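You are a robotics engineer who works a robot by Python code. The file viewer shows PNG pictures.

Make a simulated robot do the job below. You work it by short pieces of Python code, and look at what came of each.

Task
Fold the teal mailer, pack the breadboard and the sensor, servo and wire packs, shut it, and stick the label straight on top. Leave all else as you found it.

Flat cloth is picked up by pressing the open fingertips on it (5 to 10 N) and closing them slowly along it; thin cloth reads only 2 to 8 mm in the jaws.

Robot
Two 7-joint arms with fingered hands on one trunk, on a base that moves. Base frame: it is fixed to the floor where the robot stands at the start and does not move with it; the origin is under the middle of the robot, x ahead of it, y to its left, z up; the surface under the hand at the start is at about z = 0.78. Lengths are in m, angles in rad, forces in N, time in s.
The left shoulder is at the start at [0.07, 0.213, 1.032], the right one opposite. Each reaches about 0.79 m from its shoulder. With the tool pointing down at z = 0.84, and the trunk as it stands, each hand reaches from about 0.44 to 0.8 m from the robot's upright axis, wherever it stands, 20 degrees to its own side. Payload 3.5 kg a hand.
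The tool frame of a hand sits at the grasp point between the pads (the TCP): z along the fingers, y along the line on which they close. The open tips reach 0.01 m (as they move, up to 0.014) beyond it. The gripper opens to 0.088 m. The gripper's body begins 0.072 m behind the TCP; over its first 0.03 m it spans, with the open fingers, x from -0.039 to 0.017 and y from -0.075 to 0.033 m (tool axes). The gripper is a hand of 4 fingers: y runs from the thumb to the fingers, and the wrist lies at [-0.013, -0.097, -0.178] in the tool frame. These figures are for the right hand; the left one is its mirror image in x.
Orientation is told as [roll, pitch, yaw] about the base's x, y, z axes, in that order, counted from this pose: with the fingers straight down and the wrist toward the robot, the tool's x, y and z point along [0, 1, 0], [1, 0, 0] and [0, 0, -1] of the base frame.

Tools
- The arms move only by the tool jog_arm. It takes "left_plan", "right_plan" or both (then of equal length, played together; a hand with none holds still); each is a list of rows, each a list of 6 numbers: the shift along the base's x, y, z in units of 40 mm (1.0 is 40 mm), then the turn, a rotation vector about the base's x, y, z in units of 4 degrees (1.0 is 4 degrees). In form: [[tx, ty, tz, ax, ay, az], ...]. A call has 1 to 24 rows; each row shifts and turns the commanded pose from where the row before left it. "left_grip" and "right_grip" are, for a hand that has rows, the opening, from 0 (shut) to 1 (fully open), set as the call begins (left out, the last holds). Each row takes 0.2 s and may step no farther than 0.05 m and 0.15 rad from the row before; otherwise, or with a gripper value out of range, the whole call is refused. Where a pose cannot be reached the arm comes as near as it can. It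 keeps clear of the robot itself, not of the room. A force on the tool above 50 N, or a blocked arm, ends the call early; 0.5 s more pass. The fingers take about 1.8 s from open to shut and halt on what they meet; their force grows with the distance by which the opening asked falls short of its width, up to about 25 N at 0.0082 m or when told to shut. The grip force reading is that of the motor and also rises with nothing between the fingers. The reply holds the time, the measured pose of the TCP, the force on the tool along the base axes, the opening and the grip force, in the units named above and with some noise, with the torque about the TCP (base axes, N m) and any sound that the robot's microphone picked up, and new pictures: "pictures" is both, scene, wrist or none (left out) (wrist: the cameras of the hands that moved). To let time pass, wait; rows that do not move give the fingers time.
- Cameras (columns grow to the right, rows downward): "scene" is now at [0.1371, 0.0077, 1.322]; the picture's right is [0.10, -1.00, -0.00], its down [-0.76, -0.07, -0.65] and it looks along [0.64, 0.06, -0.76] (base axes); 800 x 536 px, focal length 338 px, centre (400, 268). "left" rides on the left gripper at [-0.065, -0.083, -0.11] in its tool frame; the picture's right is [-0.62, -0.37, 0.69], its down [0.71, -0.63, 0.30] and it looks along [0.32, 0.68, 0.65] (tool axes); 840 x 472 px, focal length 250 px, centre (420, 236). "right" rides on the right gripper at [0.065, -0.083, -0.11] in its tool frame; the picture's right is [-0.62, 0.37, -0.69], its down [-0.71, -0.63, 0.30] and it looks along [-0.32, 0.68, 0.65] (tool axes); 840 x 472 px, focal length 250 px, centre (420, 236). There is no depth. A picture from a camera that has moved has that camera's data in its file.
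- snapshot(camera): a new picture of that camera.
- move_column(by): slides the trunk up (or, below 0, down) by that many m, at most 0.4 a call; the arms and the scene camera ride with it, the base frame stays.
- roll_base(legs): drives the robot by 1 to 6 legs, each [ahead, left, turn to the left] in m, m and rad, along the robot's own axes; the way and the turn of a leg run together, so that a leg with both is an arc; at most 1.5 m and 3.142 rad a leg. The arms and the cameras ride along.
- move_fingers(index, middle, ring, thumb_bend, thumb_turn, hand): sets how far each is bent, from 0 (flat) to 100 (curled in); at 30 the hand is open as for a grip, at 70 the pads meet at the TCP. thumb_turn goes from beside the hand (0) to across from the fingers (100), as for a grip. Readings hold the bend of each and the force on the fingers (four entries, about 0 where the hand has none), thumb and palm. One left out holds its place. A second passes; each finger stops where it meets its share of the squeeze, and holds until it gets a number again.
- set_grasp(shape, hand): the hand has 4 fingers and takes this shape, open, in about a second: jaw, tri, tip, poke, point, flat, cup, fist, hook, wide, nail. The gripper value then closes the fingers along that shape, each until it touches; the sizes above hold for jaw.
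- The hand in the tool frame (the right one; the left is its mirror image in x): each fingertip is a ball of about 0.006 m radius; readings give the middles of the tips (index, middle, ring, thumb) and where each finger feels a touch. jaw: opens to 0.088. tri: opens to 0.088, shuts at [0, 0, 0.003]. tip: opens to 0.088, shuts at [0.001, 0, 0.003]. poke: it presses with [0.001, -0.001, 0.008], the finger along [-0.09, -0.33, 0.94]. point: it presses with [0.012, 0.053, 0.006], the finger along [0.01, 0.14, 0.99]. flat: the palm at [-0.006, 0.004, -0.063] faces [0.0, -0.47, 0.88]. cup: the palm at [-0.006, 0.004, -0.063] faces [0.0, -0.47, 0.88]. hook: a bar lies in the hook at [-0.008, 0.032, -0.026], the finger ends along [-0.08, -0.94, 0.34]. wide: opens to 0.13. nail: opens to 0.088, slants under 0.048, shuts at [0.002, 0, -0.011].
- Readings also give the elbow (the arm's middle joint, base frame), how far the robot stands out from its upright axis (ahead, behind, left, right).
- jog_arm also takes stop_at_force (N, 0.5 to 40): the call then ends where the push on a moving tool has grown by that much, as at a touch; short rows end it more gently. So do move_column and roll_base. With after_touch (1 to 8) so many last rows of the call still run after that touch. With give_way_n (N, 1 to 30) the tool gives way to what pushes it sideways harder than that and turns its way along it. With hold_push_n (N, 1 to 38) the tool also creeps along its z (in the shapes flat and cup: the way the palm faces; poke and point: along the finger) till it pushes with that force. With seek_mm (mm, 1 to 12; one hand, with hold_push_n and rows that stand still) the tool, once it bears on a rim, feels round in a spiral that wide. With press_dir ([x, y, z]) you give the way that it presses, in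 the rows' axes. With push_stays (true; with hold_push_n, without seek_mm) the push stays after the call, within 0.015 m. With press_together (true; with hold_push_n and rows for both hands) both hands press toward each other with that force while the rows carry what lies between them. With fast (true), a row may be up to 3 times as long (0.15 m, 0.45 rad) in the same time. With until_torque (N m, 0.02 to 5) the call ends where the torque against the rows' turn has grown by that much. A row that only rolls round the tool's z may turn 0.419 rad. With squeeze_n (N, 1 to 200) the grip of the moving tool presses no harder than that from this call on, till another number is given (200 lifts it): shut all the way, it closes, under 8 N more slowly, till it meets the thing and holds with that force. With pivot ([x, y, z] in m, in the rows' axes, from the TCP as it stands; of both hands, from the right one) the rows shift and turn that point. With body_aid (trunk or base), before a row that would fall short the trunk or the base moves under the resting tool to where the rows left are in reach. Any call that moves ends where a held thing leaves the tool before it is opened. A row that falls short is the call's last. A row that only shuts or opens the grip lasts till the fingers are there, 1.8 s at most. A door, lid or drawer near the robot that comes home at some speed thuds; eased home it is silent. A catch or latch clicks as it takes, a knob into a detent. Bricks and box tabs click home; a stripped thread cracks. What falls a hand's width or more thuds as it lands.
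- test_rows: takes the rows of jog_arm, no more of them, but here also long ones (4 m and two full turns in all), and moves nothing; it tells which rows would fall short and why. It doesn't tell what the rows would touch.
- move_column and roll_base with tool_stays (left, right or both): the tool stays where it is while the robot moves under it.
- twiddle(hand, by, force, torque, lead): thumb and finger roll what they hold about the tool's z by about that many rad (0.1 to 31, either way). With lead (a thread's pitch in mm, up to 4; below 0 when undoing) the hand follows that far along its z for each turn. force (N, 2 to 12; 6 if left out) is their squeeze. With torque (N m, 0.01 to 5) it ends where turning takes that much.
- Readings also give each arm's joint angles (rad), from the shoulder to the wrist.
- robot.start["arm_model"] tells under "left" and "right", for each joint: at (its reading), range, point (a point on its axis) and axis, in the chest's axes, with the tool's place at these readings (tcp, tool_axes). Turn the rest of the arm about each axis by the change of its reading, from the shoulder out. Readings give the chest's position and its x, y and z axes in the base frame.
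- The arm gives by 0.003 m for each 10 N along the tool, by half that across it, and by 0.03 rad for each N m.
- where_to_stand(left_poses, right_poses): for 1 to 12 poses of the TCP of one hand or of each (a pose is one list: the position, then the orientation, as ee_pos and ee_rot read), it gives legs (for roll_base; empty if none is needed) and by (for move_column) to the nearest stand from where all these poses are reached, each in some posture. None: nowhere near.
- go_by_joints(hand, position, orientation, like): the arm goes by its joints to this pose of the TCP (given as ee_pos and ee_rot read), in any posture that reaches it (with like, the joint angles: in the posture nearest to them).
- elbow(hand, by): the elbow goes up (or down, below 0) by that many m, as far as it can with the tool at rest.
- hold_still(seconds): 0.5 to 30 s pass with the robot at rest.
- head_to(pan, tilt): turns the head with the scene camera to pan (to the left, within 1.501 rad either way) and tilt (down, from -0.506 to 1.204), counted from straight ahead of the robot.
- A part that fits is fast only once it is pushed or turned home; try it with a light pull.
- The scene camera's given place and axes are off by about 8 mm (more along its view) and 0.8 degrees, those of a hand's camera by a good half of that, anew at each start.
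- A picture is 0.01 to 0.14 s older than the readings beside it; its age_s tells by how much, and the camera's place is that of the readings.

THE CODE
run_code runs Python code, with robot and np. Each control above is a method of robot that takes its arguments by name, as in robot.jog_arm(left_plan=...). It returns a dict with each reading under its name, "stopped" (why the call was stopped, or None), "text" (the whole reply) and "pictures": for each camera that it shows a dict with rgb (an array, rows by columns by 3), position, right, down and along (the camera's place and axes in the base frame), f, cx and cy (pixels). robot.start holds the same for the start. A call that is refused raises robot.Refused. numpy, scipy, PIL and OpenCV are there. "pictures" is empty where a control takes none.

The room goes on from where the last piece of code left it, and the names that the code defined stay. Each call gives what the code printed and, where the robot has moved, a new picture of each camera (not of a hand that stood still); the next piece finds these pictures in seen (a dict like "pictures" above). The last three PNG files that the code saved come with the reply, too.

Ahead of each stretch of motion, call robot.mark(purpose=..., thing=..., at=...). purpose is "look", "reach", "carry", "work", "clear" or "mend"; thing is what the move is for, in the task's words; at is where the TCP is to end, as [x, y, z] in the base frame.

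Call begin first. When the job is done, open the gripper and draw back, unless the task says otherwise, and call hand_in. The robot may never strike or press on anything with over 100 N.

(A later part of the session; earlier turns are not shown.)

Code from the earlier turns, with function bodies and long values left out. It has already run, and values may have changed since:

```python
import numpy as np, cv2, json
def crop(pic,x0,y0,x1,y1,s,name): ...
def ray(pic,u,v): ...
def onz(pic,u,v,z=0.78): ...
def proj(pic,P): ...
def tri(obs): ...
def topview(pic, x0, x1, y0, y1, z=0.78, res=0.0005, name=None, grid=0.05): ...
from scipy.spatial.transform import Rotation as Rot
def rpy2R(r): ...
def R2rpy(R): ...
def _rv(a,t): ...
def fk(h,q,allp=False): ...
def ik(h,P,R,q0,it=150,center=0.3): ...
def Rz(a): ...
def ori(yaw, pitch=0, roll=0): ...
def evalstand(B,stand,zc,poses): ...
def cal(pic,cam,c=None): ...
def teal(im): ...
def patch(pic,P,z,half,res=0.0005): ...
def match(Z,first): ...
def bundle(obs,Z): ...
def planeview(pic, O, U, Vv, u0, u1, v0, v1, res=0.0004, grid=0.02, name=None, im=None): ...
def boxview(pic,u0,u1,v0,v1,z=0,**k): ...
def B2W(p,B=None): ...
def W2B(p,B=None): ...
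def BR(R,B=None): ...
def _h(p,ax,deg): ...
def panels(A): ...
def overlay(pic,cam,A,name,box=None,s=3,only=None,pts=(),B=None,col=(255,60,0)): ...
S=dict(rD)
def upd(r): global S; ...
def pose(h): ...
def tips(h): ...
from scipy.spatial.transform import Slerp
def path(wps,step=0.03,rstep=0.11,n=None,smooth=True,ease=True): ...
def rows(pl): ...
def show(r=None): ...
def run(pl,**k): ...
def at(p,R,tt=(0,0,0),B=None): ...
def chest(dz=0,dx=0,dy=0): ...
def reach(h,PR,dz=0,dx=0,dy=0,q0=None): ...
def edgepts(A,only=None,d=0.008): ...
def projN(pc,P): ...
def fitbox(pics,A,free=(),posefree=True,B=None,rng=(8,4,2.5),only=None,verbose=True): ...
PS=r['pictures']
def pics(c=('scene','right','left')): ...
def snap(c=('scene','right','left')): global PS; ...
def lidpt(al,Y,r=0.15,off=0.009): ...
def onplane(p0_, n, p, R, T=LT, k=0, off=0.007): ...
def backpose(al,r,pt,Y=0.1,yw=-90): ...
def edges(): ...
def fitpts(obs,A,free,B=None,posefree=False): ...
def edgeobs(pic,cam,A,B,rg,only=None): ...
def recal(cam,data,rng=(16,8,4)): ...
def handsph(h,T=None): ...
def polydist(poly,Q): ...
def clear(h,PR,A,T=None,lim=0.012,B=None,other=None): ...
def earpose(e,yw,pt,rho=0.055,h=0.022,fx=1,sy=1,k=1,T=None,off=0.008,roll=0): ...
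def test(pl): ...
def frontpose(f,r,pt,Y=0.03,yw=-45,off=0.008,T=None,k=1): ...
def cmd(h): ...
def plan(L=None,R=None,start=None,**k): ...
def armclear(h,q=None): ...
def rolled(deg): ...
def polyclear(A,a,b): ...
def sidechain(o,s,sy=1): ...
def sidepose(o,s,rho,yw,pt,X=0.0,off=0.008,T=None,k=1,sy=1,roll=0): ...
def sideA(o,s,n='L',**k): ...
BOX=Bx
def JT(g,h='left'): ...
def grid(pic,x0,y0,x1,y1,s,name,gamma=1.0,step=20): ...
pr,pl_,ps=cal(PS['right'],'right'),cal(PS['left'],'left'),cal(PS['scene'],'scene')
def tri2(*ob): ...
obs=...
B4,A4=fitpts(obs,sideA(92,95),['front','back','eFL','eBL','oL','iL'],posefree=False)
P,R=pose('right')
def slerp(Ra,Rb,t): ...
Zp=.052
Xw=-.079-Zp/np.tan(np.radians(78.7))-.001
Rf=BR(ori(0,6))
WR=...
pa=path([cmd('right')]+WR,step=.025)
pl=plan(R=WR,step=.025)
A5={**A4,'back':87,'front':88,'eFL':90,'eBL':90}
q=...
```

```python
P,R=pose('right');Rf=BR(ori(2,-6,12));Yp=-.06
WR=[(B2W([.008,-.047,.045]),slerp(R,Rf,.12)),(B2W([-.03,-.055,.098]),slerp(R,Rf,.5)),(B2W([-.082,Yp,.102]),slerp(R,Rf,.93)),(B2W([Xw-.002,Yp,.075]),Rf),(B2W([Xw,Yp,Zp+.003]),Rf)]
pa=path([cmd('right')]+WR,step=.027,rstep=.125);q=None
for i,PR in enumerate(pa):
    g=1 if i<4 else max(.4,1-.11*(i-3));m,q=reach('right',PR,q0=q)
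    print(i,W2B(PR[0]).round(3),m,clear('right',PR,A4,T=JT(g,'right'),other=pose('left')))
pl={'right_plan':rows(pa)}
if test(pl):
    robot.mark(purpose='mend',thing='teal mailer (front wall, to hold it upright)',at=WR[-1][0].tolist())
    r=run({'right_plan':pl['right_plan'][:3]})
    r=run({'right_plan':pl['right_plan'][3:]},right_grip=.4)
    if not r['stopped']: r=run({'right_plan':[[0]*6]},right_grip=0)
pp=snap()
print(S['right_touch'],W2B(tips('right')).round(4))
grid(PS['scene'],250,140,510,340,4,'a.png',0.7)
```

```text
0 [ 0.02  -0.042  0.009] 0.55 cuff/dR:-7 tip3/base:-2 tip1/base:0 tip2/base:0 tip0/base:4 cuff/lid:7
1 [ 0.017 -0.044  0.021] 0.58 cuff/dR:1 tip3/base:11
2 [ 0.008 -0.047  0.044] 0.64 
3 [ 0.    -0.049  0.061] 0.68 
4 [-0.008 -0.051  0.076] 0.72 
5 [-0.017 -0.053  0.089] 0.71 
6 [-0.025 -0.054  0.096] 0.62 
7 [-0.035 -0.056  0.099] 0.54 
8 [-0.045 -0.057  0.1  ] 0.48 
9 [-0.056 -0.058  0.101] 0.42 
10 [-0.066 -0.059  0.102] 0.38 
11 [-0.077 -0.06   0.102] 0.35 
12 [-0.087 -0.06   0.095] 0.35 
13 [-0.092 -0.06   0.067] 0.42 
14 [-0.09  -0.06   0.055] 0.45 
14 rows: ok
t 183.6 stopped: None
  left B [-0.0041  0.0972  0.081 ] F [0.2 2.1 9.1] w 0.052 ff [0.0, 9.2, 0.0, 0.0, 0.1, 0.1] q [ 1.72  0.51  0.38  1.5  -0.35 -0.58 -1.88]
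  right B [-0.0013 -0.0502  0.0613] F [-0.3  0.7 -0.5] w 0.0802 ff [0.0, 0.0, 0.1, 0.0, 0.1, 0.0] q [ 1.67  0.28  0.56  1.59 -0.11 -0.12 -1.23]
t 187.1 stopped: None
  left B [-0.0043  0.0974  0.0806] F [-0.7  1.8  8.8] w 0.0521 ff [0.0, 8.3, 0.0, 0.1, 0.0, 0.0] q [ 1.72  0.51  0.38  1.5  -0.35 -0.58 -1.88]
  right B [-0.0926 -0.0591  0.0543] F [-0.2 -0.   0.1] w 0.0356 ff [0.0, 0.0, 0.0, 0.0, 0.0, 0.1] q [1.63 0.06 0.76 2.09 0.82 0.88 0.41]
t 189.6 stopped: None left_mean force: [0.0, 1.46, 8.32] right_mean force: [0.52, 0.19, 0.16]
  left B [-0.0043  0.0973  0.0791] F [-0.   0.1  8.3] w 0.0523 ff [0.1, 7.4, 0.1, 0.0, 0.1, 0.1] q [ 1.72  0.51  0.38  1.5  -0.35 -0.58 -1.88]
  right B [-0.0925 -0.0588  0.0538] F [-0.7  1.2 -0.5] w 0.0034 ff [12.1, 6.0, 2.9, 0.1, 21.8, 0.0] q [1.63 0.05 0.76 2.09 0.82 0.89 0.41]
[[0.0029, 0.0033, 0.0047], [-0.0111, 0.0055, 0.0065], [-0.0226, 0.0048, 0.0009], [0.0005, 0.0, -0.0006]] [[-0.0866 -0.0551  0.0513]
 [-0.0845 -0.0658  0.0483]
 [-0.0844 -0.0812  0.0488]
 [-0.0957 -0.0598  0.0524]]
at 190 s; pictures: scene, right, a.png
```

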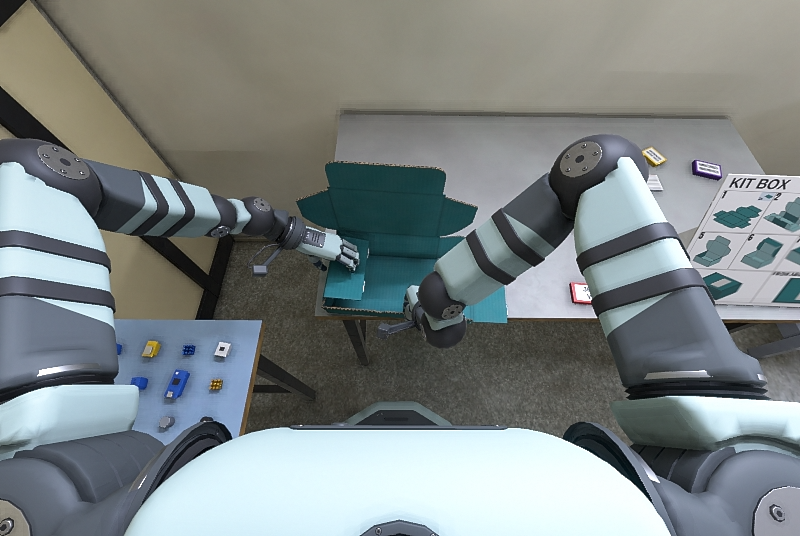

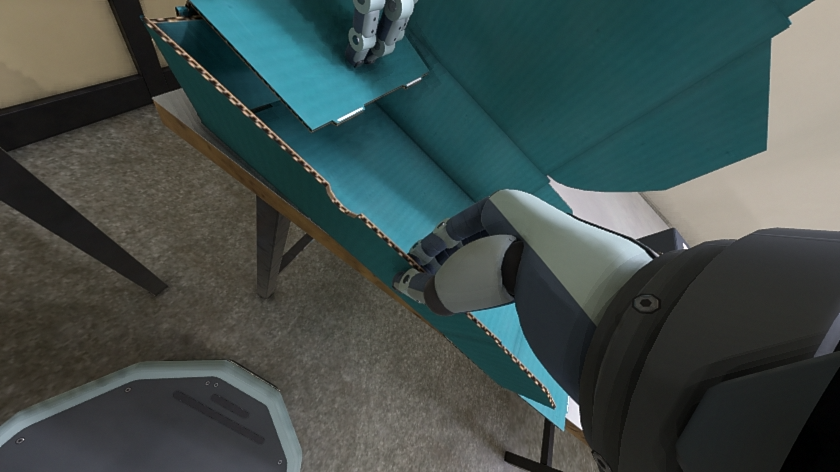

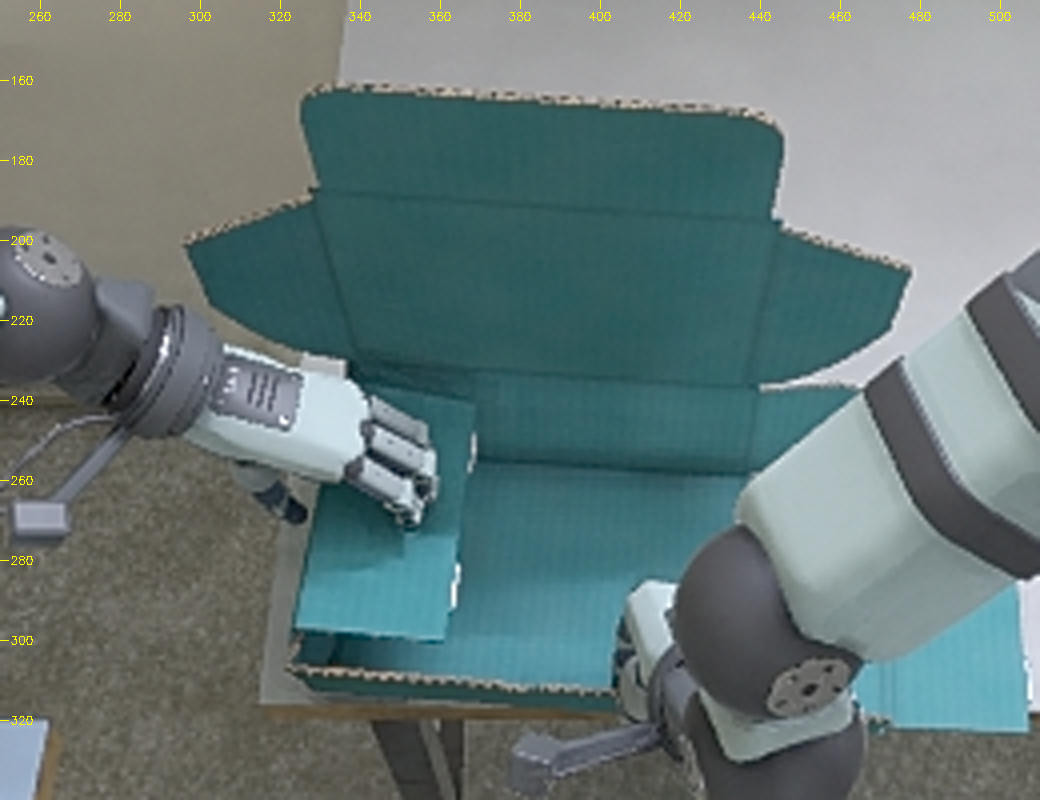

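```python
PRl=at([-.012,.1015,.087],ori(-90,27,12))
T=np.array(S['left_fingertips']);print(W2B(PRl[0]+T@PRl[1].T).round(4),reach('left',PRl)[0])
robot.mark(purpose='mend',thing='teal mailer (left inner wall, unload the ears)',at=PRl[0].tolist())
r=run(plan(L=[PRl],step=.008,rstep=.09))
P,R=pose('right');tgt=(P+Rz(BOX['th'])@[.0105,0,0],R)
robot.mark(purpose='work',thing='teal mailer (front wall upright)',at=tgt[0].tolist())
pl=plan(R=[tgt],n=3,start={'right':(P,R)});pl['right_plan']=[[0]*6]*2+pl['right_plan']+[[0]*6]*2
r=run(pl,hold_push_n=6,push_stays=True,press_dir=[0,0,-1])
pp=snap()
print(W2B(tips('right')).round(4),W2B(tips('left')).round(4))
B5,A5=fitbox(pp,{**A4,'front':88,'back':84,'oL':90,'sL':36,'iL':36,'eFL':90,'eBL':90},free=['front','back','lid','iL','dL','dR'],rng=(12,6,3,2))
overlay(PS['scene'],'scene',A5,'a.png',box=(270,140,530,340),s=4,B=B5)
overlay(PS['right'],'right',A5,'b.png',box=(100,0,600,300),s=2.5,B=B5)
overlay(PS['left'],'left',A5,'c.png',box=(250,60,700,450),s=2.5,B=B5,only=['oL','iL','sL','front','eFL'])
```

```text
[[-0.019   0.0714  0.0975]
 [-0.0057  0.071   0.1011]
 [ 0.0081  0.073   0.1055]
 [-0.0077  0.13    0.0703]] 0.84
t 191.6 stopped: None
  left B [-0.013   0.1032  0.0882] F [0.9 0.2 0.2] w 0.0539 ff [0.7, 0.0, 0.0, 0.1, 0.3, 0.0] q [ 1.58  0.68  0.44  1.48 -0.62 -0.66 -2.05]
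  right B [-0.0907 -0.06    0.0543] F [ 1.2 -0.4 -0.2] w 0.0033 ff [13.3, 5.2, 2.2, 0.0, 20.3, 0.0] q [1.63 0.06 0.76 2.09 0.82 0.88 0.41]
t 193.4 stopped: None left_mean force: [0.52, 0.3, 0.57] right_mean force: [-2.33, -1.71, 6.22]
  left B [-0.0135  0.103   0.0884] F [0.4 0.3 0. ] w 0.0521 ff [0.5, 0.0, 0.0, 0.0, 0.4, 0.1] q [ 1.58  0.68  0.44  1.47 -0.62 -0.66 -2.05]
  right B [-0.0826 -0.0591  0.0546] F [-3.  -1.8  6.5] w 0.0035 ff [12.9, 5.1, 2.2, 0.2, 22.6, 0.0] q [1.64 0.07 0.75 2.06 0.77 0.86 0.35]
[[-0.0757 -0.0546  0.0513]
 [-0.0759 -0.067   0.0505]
 [-0.0747 -0.0815  0.0492]
 [-0.0852 -0.0585  0.0539]] [[-0.0208  0.0725  0.0992]
 [-0.007   0.0731  0.1008]
 [ 0.0067  0.0744  0.1066]
 [-0.0093  0.1317  0.0719]]
fit: shift [-0.004   0.0001] turn -0.44 {'front': 89.7, 'back': 80.5, 'lid': 25.3, 'iL': 42.1, 'dL': -7.6, 'dR': -11.1} med 0.66 {'base': 61, 'front': 75, 'back': 10, 'lid': 7, 'tuck': 6, 'eFL': 14, 'eBL': 13, 'dL': 16, 'oL': 26, 'sL': 18, 'iL': 20, 'eFR': 21, 'eBR': 3, 'dR': 25, 'oR': 21, 'iR': 33, 'sR': 3}
at 193 s; pictures: scene, right, left, a.png, b.png, c.png
```

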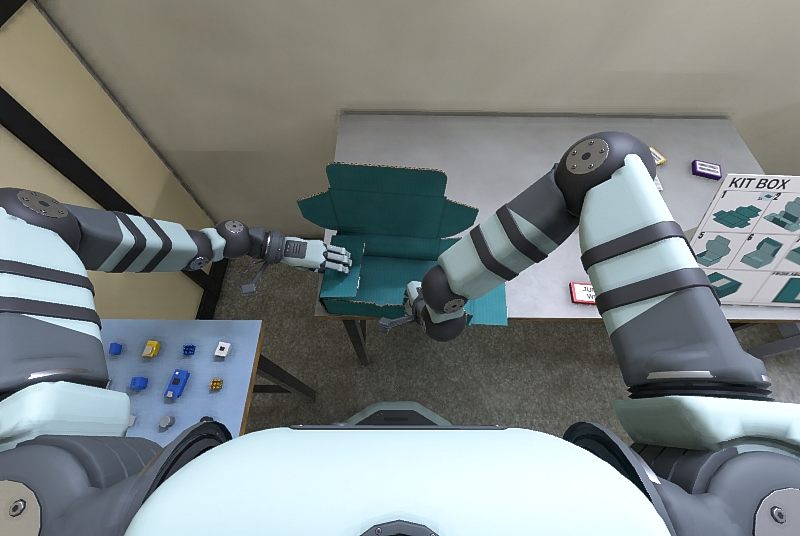

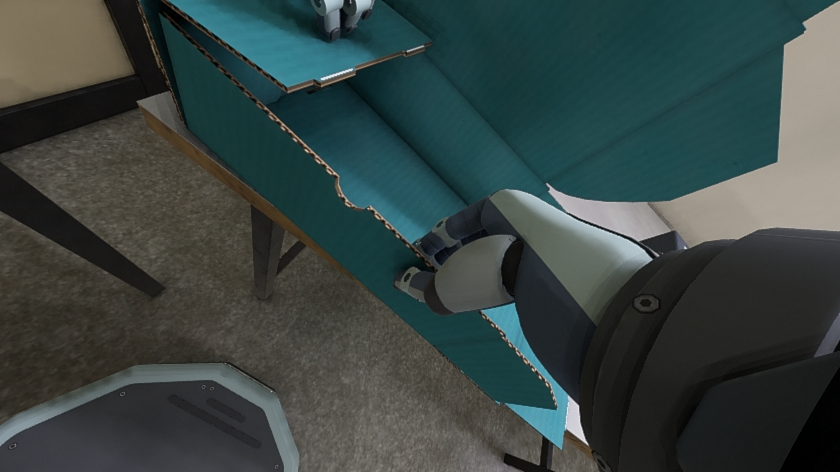

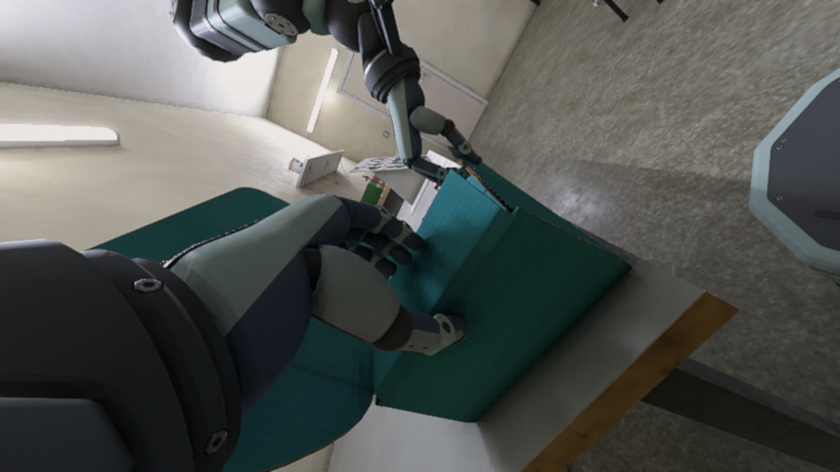

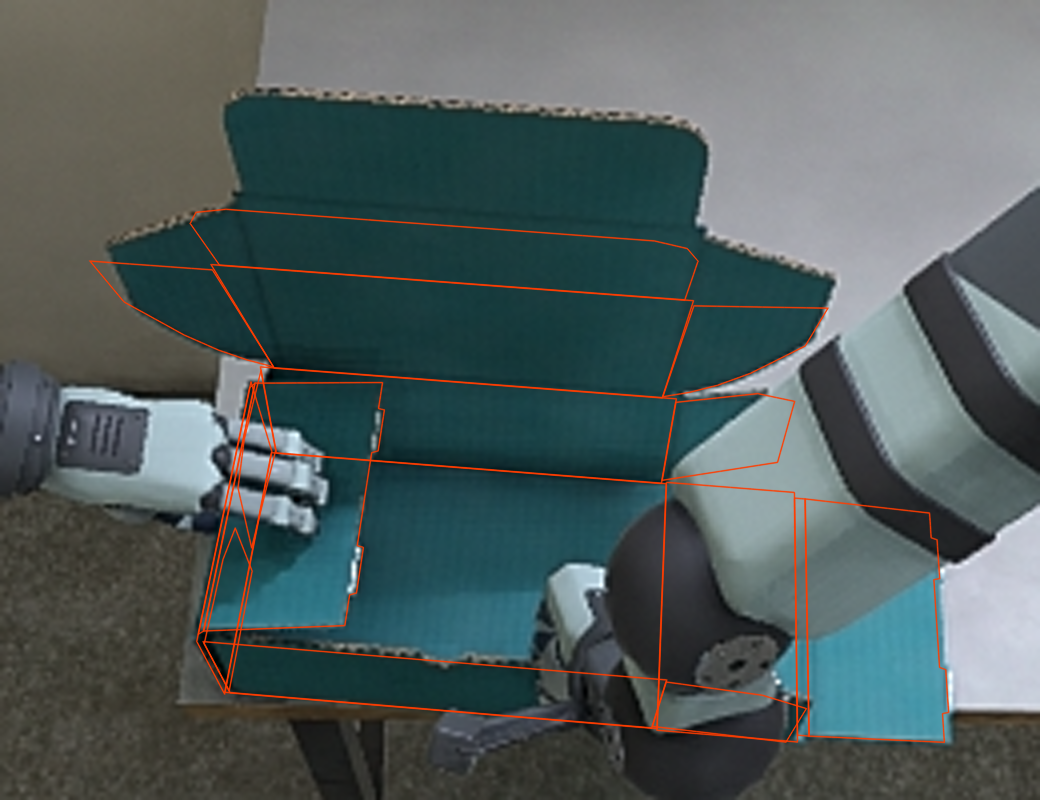

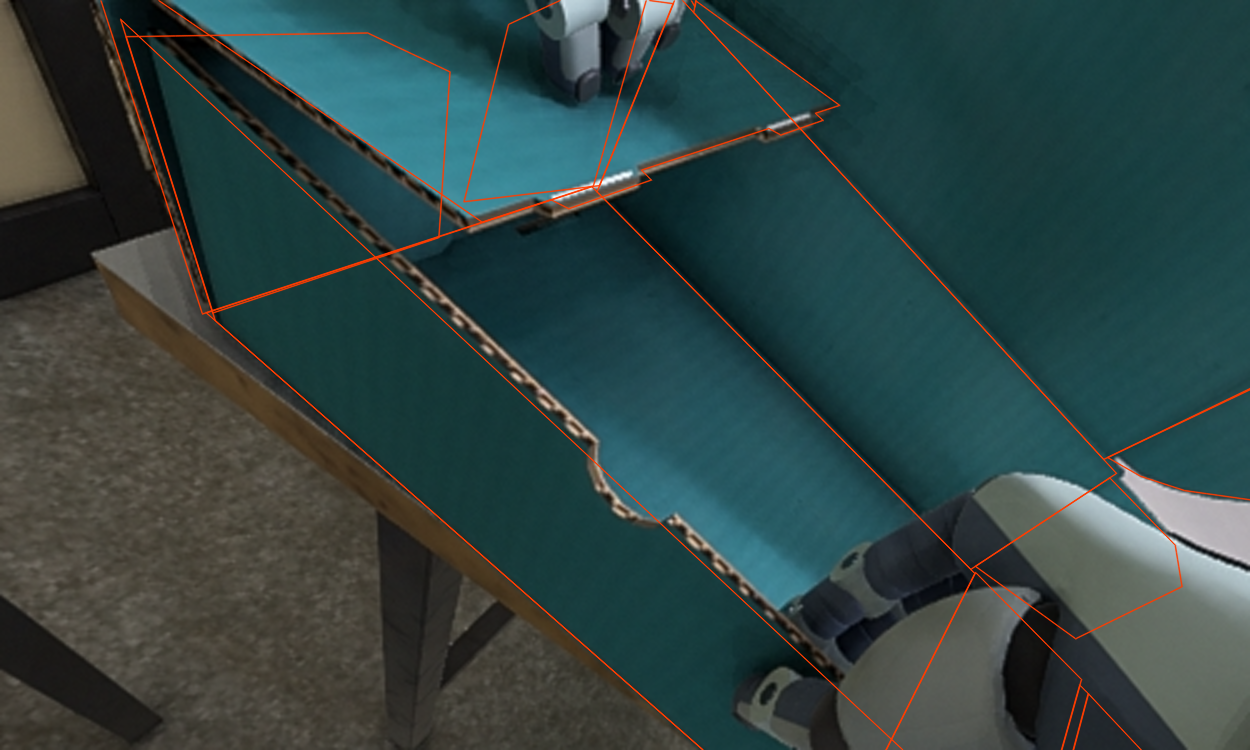

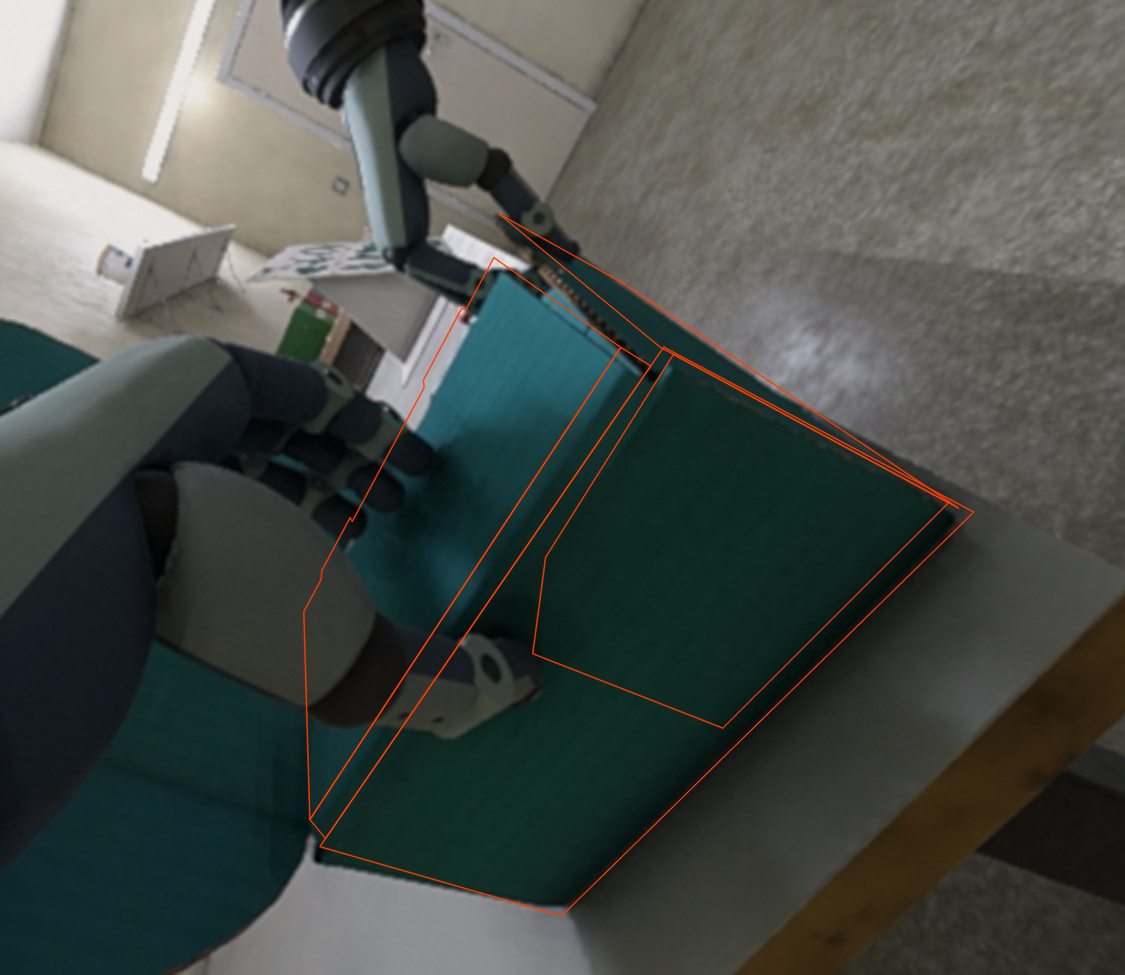

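```python
grid(PS['scene'],280,150,520,335,5,'a.png',0.6,10)
grid(PS['right'],120,0,600,230,2.6,'b.png',0.6)
B5,A5=fitbox(pp,{**A4,'front':91,'back':76,'lid':19,'oL':89,'sL':42,'iL':42,'eFL':89,'eBL':89,'dL':12,'dR':2},free=['front','back','lid','iL','dL','dR'],rng=(5,3,2))
overlay(PS['scene'],'scene',A5,'c.png',box=(280,150,520,335),s=5,B=B5)
```

```text
fit: shift [-0.0039 -0.0002] turn -0.48 {'front': 93.4, 'back': 76.9, 'lid': 16.2, 'iL': 40.7, 'dL': 5.9, 'dR': 3.2} med 0.54 {'base': 63, 'front': 92, 'back': 10, 'lid': 3, 'tuck': 32, 'eFL': 10, 'eBL': 15, 'dL': 16, 'oL': 26, 'sL': 22, 'iL': 23, 'eFR': 23, 'eBR': 3, 'dR': 37, 'oR': 21, 'iR': 34, 'sR': 2}
at 193 s; pictures: a.png, b.png, c.png
```

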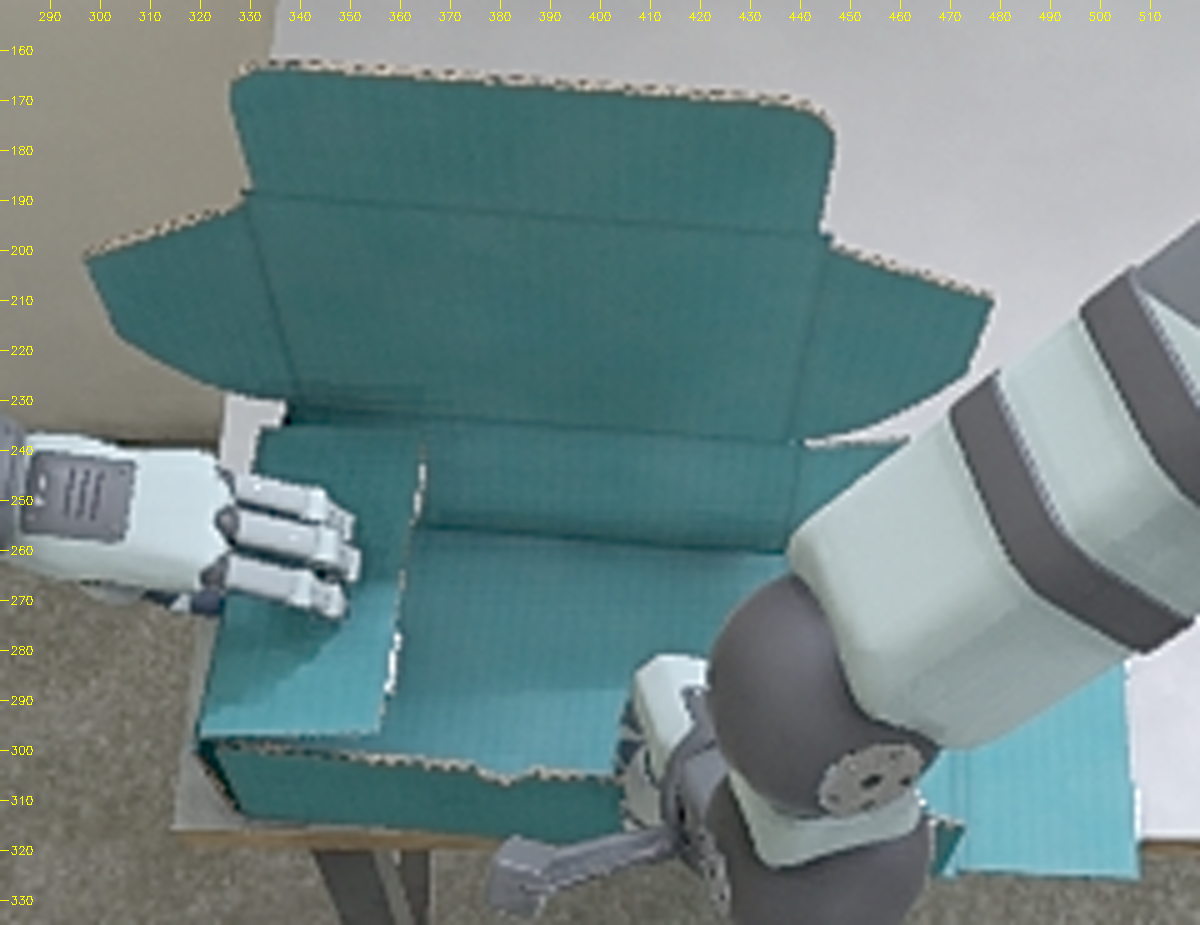

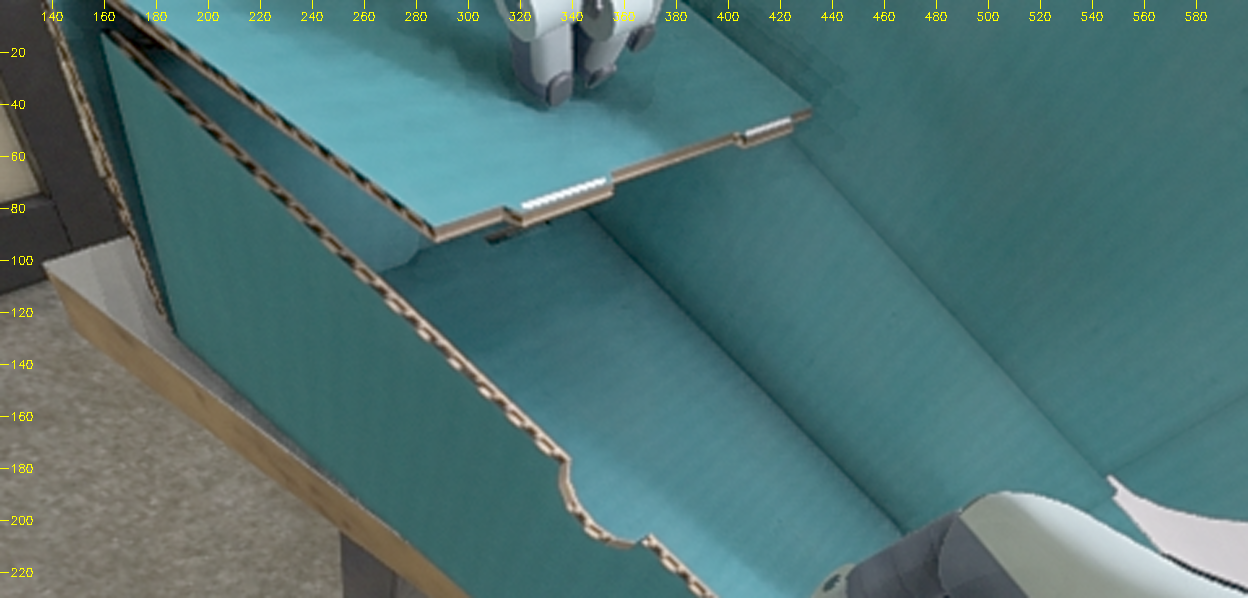

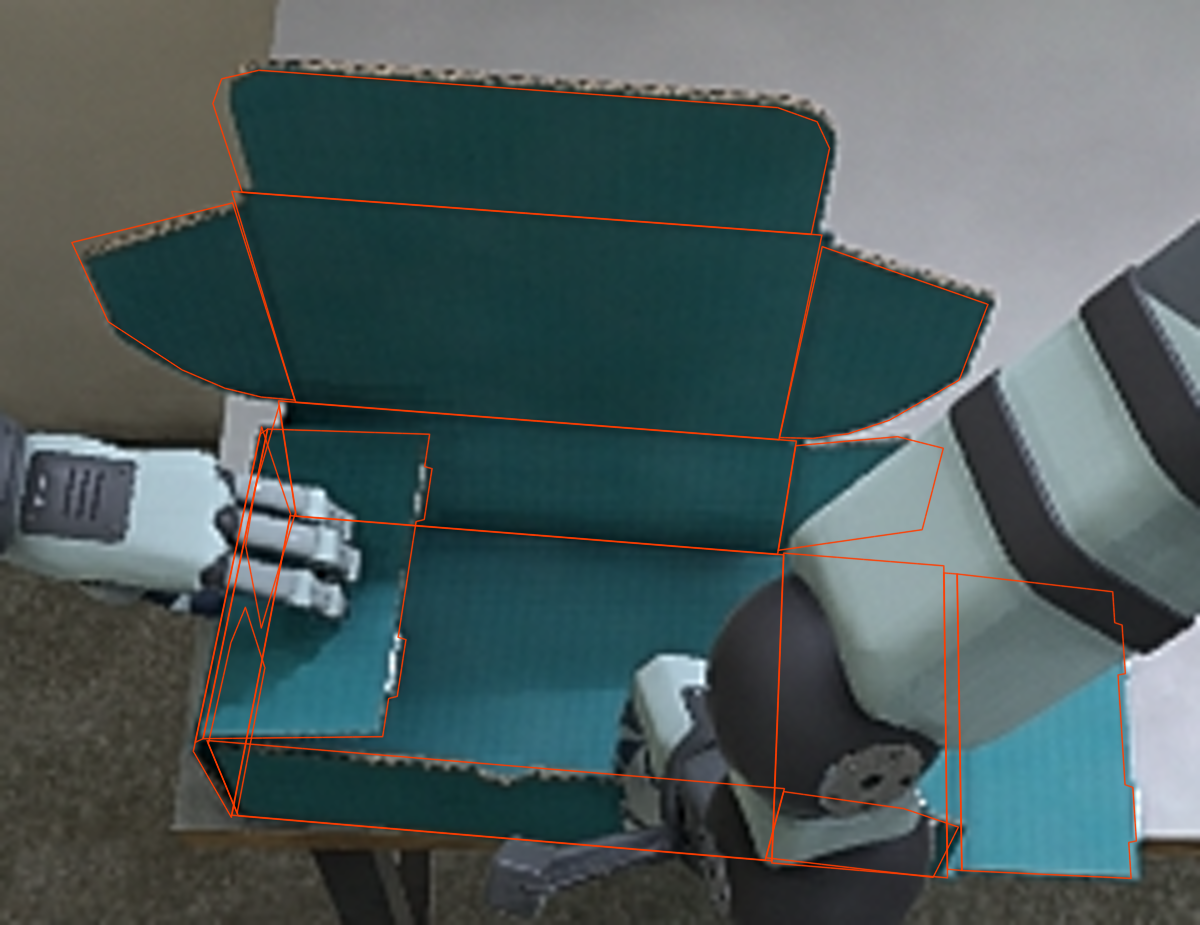

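```python
BOX.update(B5);A5.update(dL=11,oL=87)
def lidpt(A,r=0.05,Y=-.04,off=0.0):
    T=panels(A)[1]['tuck'];return (T@np.array([.312+r,Y,off,1]))[:3]
def hook(A,pt,g=.4,yw=12,r=.048,Y=-.04,gap=0.0,rl=0):
    T=JT(g,'right');Tm=panels(A)[1]['tuck'];n=-Tm[:3,2]
    return onplane(lidpt(A,r,Y),n,lidpt(A,r,Y)+n*.009,ori(yw,pt,rl),T[:3],1,.009+gap)
As=[A5,{**A5,'back':82,'lid':20,'tuck':4},{**A5,'back':86,'lid':25,'tuck':6},{**A5,'back':90,'lid':30,'tuck':7}]
for A_ in As: print('left:',clear('left',pose('left'),A_,lim=.025))
H0=hook(A5,22,gap=.012)
P,R=pose('right');Rh=H0[1];p0=W2B(H0[0]);print(p0)
WR=[(B2W([-.082,-.059,.10]),R),(B2W([-.035,-.052,.25]),slerp(R,Rh,.7)),(B2W(p0+[-.035,0,.04]),Rh),(B2W(p0+[-.003,0,.035]),Rh),H0]
WH=[hook(As[1],25),hook(As[2],28)]
pa=path([pose('right')]+WR,step=.035,rstep=.125);q=None
for i,PR in enumerate(pa):
    m,q=reach('right',PR,q0=q);print(i,W2B(PR[0]).round(3),m,clear('right',PR,A5,T=JT(.4,'right'),other=pose('left')))
for PR,A_ in zip(WH,As[1:]):
    m,q=reach('right',PR,q0=q);print(W2B(PR[0]).round(3),m,clear('right',PR,A_,T=JT(.4,'right'),other=pose('left')))
test(plan(R=WR+WH,step=.035))
```

```text
left: tip3/oL:-1 tip0/iL:0 tip1/iL:2 tip3/sL:2 tip2/iL:8 tip3/iL:9 tip3/eFL:10
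left: tip3/oL:-1 tip0/iL:0 tip1/iL:2 tip3/sL:2 tip2/iL:8 tip3/iL:9 tip3/eFL:10
left: tip3/oL:-1 tip0/iL:0 tip1/iL:2 tip3/sL:2 tip2/iL:8 tip3/iL:9 tip3/eFL:10
left: palm/dL:-2 tip3/oL:-1 tip0/iL:0 cuff/dL:1 tip1/iL:2 tip3/sL:2 tip2/iL:8
[ 0.0827 -0.0363  0.2776]
0 [-0.078 -0.06   0.055] 0.46 
1 [-0.08  -0.059  0.069] 0.42 tip0/front:11
2 [-0.082 -0.059  0.101] 0.34 
3 [-0.079 -0.058  0.132] 0.26 
4 [-0.072 -0.057  0.165] 0.20 
5 [-0.061 -0.056  0.197] 0.16 
6 [-0.048 -0.054  0.226] 0.15 
7 [-0.034 -0.052  0.252] 0.15 
8 [-0.015 -0.048  0.278] 0.18 
9 [ 0.01  -0.043  0.302] 0.25 
10 [ 0.038 -0.038  0.317] 0.34 
11 [ 0.073 -0.036  0.315] 0.46 
12 [ 0.082 -0.036  0.297] 0.48 
13 [ 0.083 -0.036  0.278] 0.48 
[ 0.031 -0.036  0.274] 0.25 tip0/tuck:3 tip1/tuck:7 tip2/tuck:9 f0/tuck:11
[-0.007 -0.036  0.265] 0.00 tip0/tuck:3 tip1/tuck:7 tip2/tuck:9
15 rows: right hand would fall short: row 15 (row 15: the arm would meet the robot's body; short by 0.006 m and 0.0 rad; another posture of the arm reaches the last pose; with body_aid the robot looks for a place from which the rows are in reach)
right fingertips at the last pose, as now bent (base frame): [[0.52, 0.353, 1.048], [0.521, 0.34, 1.049], [0.52, 0.326, 1.052], [0.512, 0.349, 1.046]]
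at 193 s; pictures: scene
```

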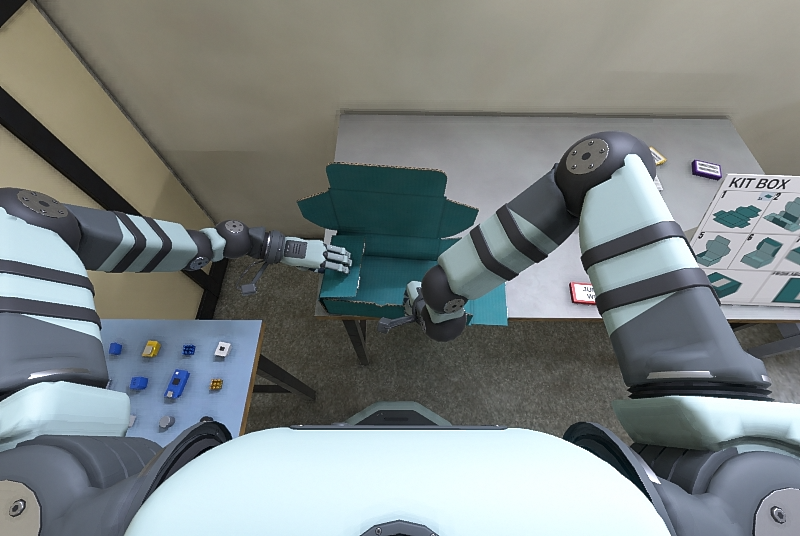

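```python
for yw,pt,rl in [(30,8,10),(35,5,20),(25,0,25),(40,10,10)]:
    print('--',yw,pt,rl)
    H0=hook(A5,pt,g=.5,yw=yw,rl=rl,gap=.01,Y=-.05);Rh=H0[1];p0=W2B(H0[0])
    WR=[(B2W([-.08,-.059,.10]),R),(B2W([-.02,-.06,.24]),slerp(R,Rh,.7)),(B2W(p0+[-.04,0,.04]),Rh),(B2W(p0+[-.003,0,.038]),Rh),H0]
    WH=[hook(A_,pt+3*i,g=.5,yw=yw,rl=rl,Y=-.05) for i,A_ in enumerate(As[1:])]
    q=None;ms=[]
    for PR in path([pose('right')]+WR,step=.035,rstep=.125):
        m,q=reach('right',PR,q0=q);ms.append(m+' '+clear('right',PR,A5,T=JT(.5,'right'),lim=.008))
    print(ms)
    for PR,A_ in zip(WH,As[1:]):
        m,q=reach('right',PR,q0=q);print(W2B(PR[0]).round(3),m,clear('right',PR,A_,T=JT(.5,'right'),other=pose('left')))
    test(plan(R=WR+WH,step=.035))
```

```text
-- 30 8 10
['0.46 ', '0.42 ', '0.33 ', '0.26 ', '0.22 ', '0.22 ', '0.24 ', '0.27 ', '0.33 ', '0.42 ', '0.56 ', '0.60 ', '0.60 ']
[ 0.03  -0.057  0.283] 0.40 tip0/tuck:3 tip1/tuck:10
[-0.009 -0.057  0.274] 0.21 tip0/tuck:3 tip1/tuck:9
[-0.046 -0.057  0.259] 0.06 tip0/tuck:3 tip1/tuck:7
16 rows: ok
-- 35 5 20
['0.46 ', '0.42 ', '0.34 ', '0.27 ', '0.24 ', '0.24 ', '0.26 ', '0.30 ', '0.35 ', '0.43 ', '0.52 ', '0.55 ', '0.59 ', '0.63 ']
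[ 0.032 -0.06   0.286] 0.50 tip0/tuck:3 tip1/tuck:9
[-0.009 -0.06   0.277] 0.30 tip0/tuck:3 tip1/tuck:8
[-0.046 -0.06   0.262] 0.13 tip0/tuck:3 tip1/tuck:6 tip2/tuck:11
16 rows: ok
-- 25 0 25
['0.46 ', '0.42 ', '0.34 ', '0.27 ', '0.24 ', '0.24 ', '0.27 ', '0.31 ', '0.36 ', '0.44 ', '0.52 ', '0.55 ', '0.59 ', '0.63 ']
[ 0.029 -0.057  0.288] 0.49 tip0/tuck:3 tip1/tuck:7 tip2/tuck:12
[-0.011 -0.056  0.278] 0.29 tip0/tuck:3 tip1/tuck:5 tip2/tuck:9
[-0.048 -0.056  0.263] 0.12 tip0/tuck:3 tip1/tuck:4 tip2/tuck:6
16 rows: ok
-- 40 10 10
['0.46 ', '0.42 ', '0.34 ', '0.27 ', '0.23 ', '0.22 ', '0.23 ', '0.26 ', '0.30 ', '0.37 ', '0.47 ', '0.56 ', '0.60 ', '0.64 ']
[ 0.033 -0.062  0.282] 0.44 tip0/tuck:3 tip1/tuck:11
[-0.006 -0.062  0.274] 0.25 tip0/tuck:3 tip1/tuck:10
[-0.043 -0.061  0.259] 0.09 tip0/tuck:3 tip1/tuck:9
16 rows: ok
at 193 s; pictures: scene
```

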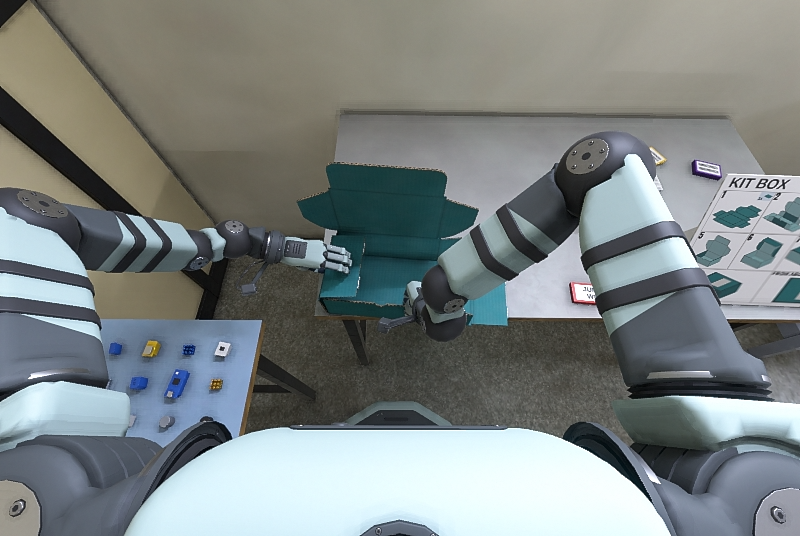

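```python
yw,pt,rl=25,0,25
H0=hook(A5,pt,g=.5,yw=yw,rl=rl,gap=.008,Y=-.05);Rh=H0[1];p0=W2B(H0[0]);P,R=pose('right')
WR=[(B2W([-.08,-.059,.10]),R),(B2W([-.02,-.06,.24]),slerp(R,Rh,.7)),(B2W(p0+[-.04,0,.04]),Rh),(B2W(p0+[-.003,0,.04]),Rh)]
pl=plan(R=WR,step=.035);pl['right_plan']=[[0]*6]*2+pl['right_plan']
robot.mark(purpose='mend',thing='teal mailer (lid edge, to draw the back wall upright)',at=H0[0].tolist())
if test(pl): r=run(pl,right_grip=.5)
pp=snap()
B6,A6=fitbox(pp,{**A5,'front':84},free=['front','back','lid','iL','dR'],rng=(8,5,3,2))
overlay(PS['scene'],'scene',A6,'a.png',box=(280,150,520,335),s=5,B=B6)
overlay(PS['right'],'right',A6,'b.png',s=1.5,B=B6)
```

```text
14 rows: ok
t 197.9 stopped: None
  left B [-0.0101  0.103   0.0882] F [-0.1  1.1 -0.1] w 0.0522 ff [0.7, 0.0, 0.0, 0.1, 0.2, 0.0] q [ 1.57  0.68  0.44  1.47 -0.62 -0.66 -2.05]
  right B [ 0.0774 -0.0572  0.3282] F [ 0.  -0.9  1. ] w 0.0431 ff [0.1, 0.1, 0.0, 0.0, 0.0, 0.0] q [ 2.16  0.58  0.99  1.85  0.5  -0.08 -0.39]
fit: shift [ 0.0008 -0.0024] turn -0.43 {'front': 83.6, 'back': 77.4, 'lid': 15.2, 'iL': 42.8, 'dR': 1.0} med 0.52 {'base': 31, 'front': 59, 'back': 9, 'lid': 6, 'tuck': 62, 'eFL': 1, 'eBL': 15, 'dL': 37, 'oL': 37, 'sL': 49, 'iL': 34, 'eFR': 25, 'eBR': 23, 'dR': 37, 'oR': 29, 'sR': 1, 'iR': 39}
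at 198 s; pictures: scene, right, a.png, b.png
```

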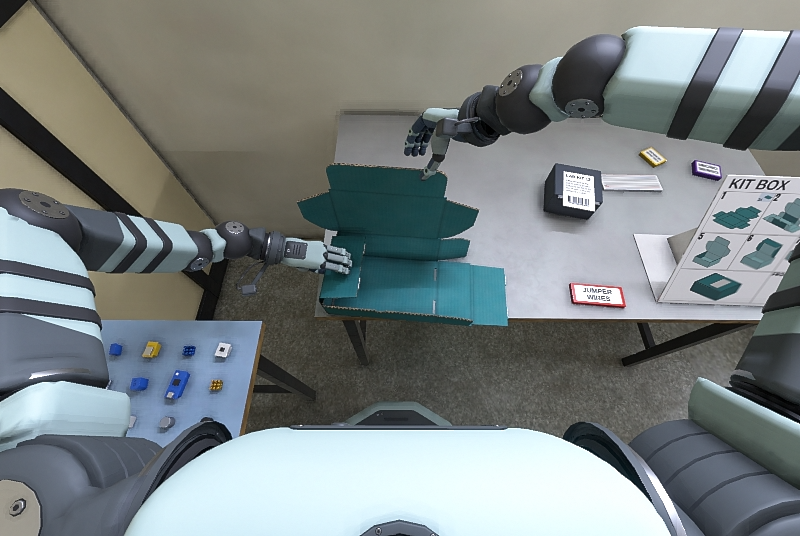

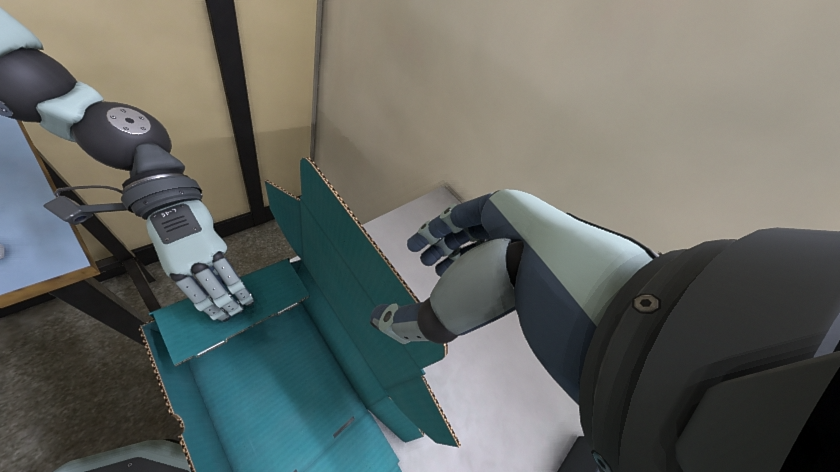

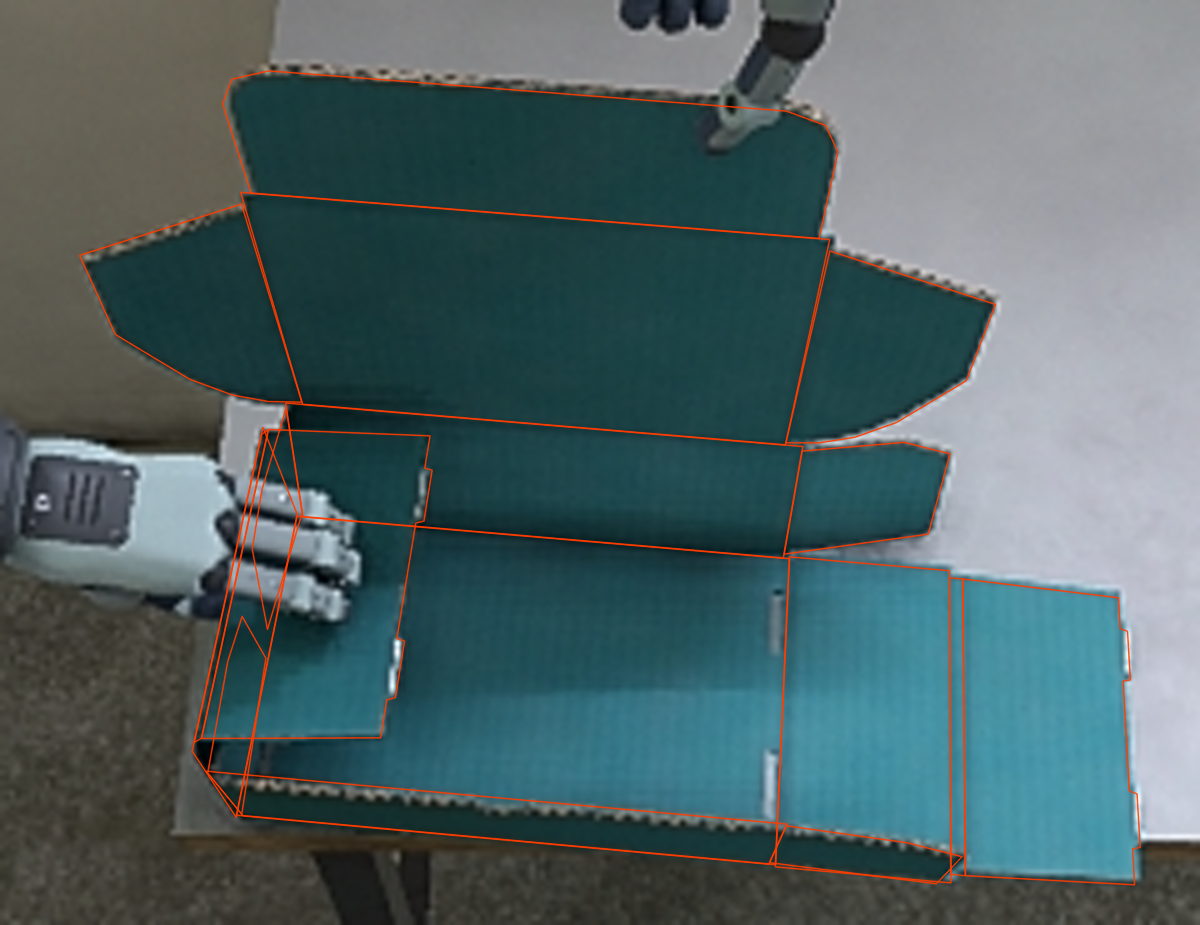

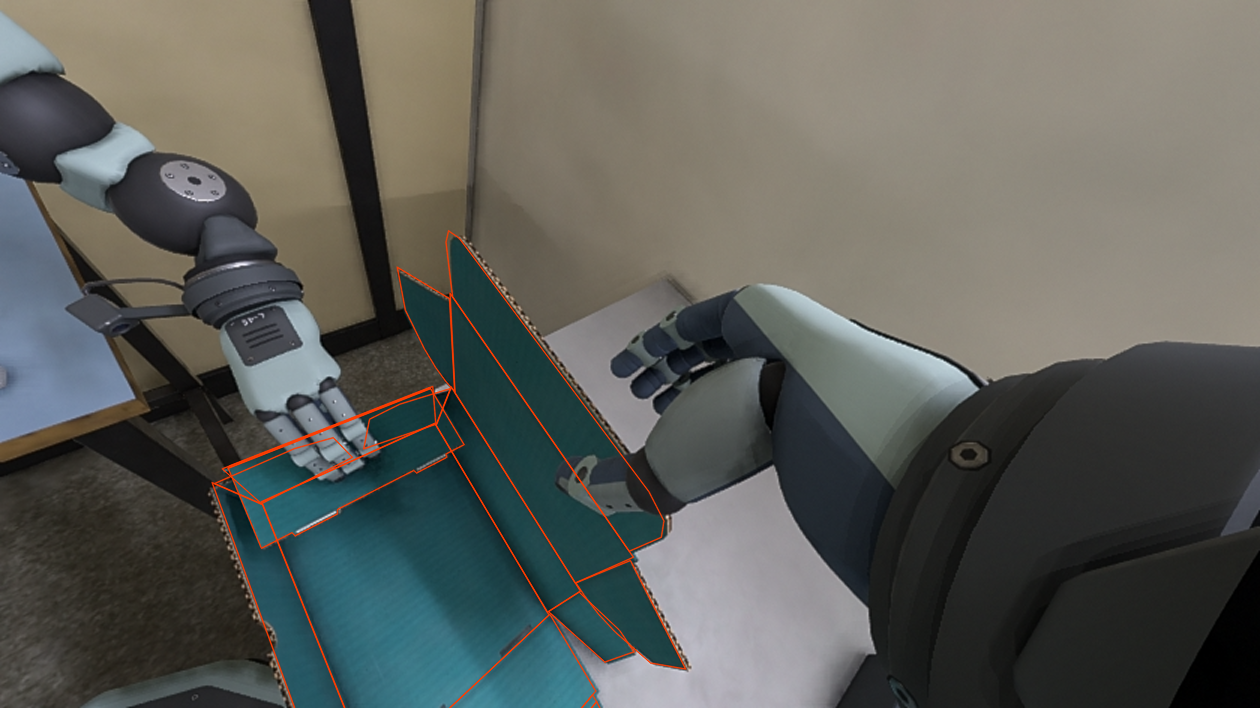

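```python
BOX.update(B6)
H0=hook(A6,pt,g=.5,yw=yw,rl=rl,gap=.006,Y=-.05)
As=[{**A6,'back':81,'lid':19,'tuck':4},{**A6,'back':86,'lid':24,'tuck':6}]
WH=[H0]+[hook(A_,pt+3*i,g=.5,yw=yw,rl=rl,Y=-.05) for i,A_ in enumerate(As)]
robot.mark(purpose='work',thing='teal mailer (back wall upright)',at=WH[-1][0].tolist())
pl=plan(R=WH,step=.018)
if test(pl): r=run(pl)
pp=snap()
B7,A7=fitbox(pp,As[-1],free=['front','back','lid','tuck','iL','dR'],rng=(10,6,3,2))
overlay(PS['scene'],'scene',A7,'a.png',box=(270,150,520,335),s=5,B=B7)
overlay(PS['right'],'right',A7,'b.png',s=1.5,B=B7)
```

```text
9 rows: ok
t 200.1 stopped: None
  left B [-0.0115  0.1052  0.0883] F [ 0.5 -0.5  0.9] w 0.0521 ff [0.9, 0.0, 0.0, 0.0, 0.0, 0.1] q [ 1.6   0.68  0.43  1.49 -0.62 -0.66 -2.05]
  right B [-0.0107 -0.0564  0.2809] F [ 0.9 -0.2 -0.6] w 0.0436 ff [0.3, 0.0, 0.0, 0.1, 0.0, 0.0] q [ 2.17  0.66  0.94  2.26  0.48  0.3  -0.29]
fit: shift [-0.0026 -0.0022] turn -0.93 {'front': 82.4, 'back': 88.6, 'lid': 12.6, 'tuck': 28.5, 'iL': 42.9, 'dR': 9.5} med 0.4 {'base': 39, 'front': 71, 'lid': 52, 'tuck': 94, 'eFL': 3, 'eBL': 1, 'dL': 24, 'oL': 30, 'sL': 37, 'iL': 27, 'eFR': 23, 'eBR': 18, 'dR': 23, 'oR': 26, 'sR': 3, 'iR': 56, 'back': 3}
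at 200 s; pictures: scene, right, a.png, b.png
```

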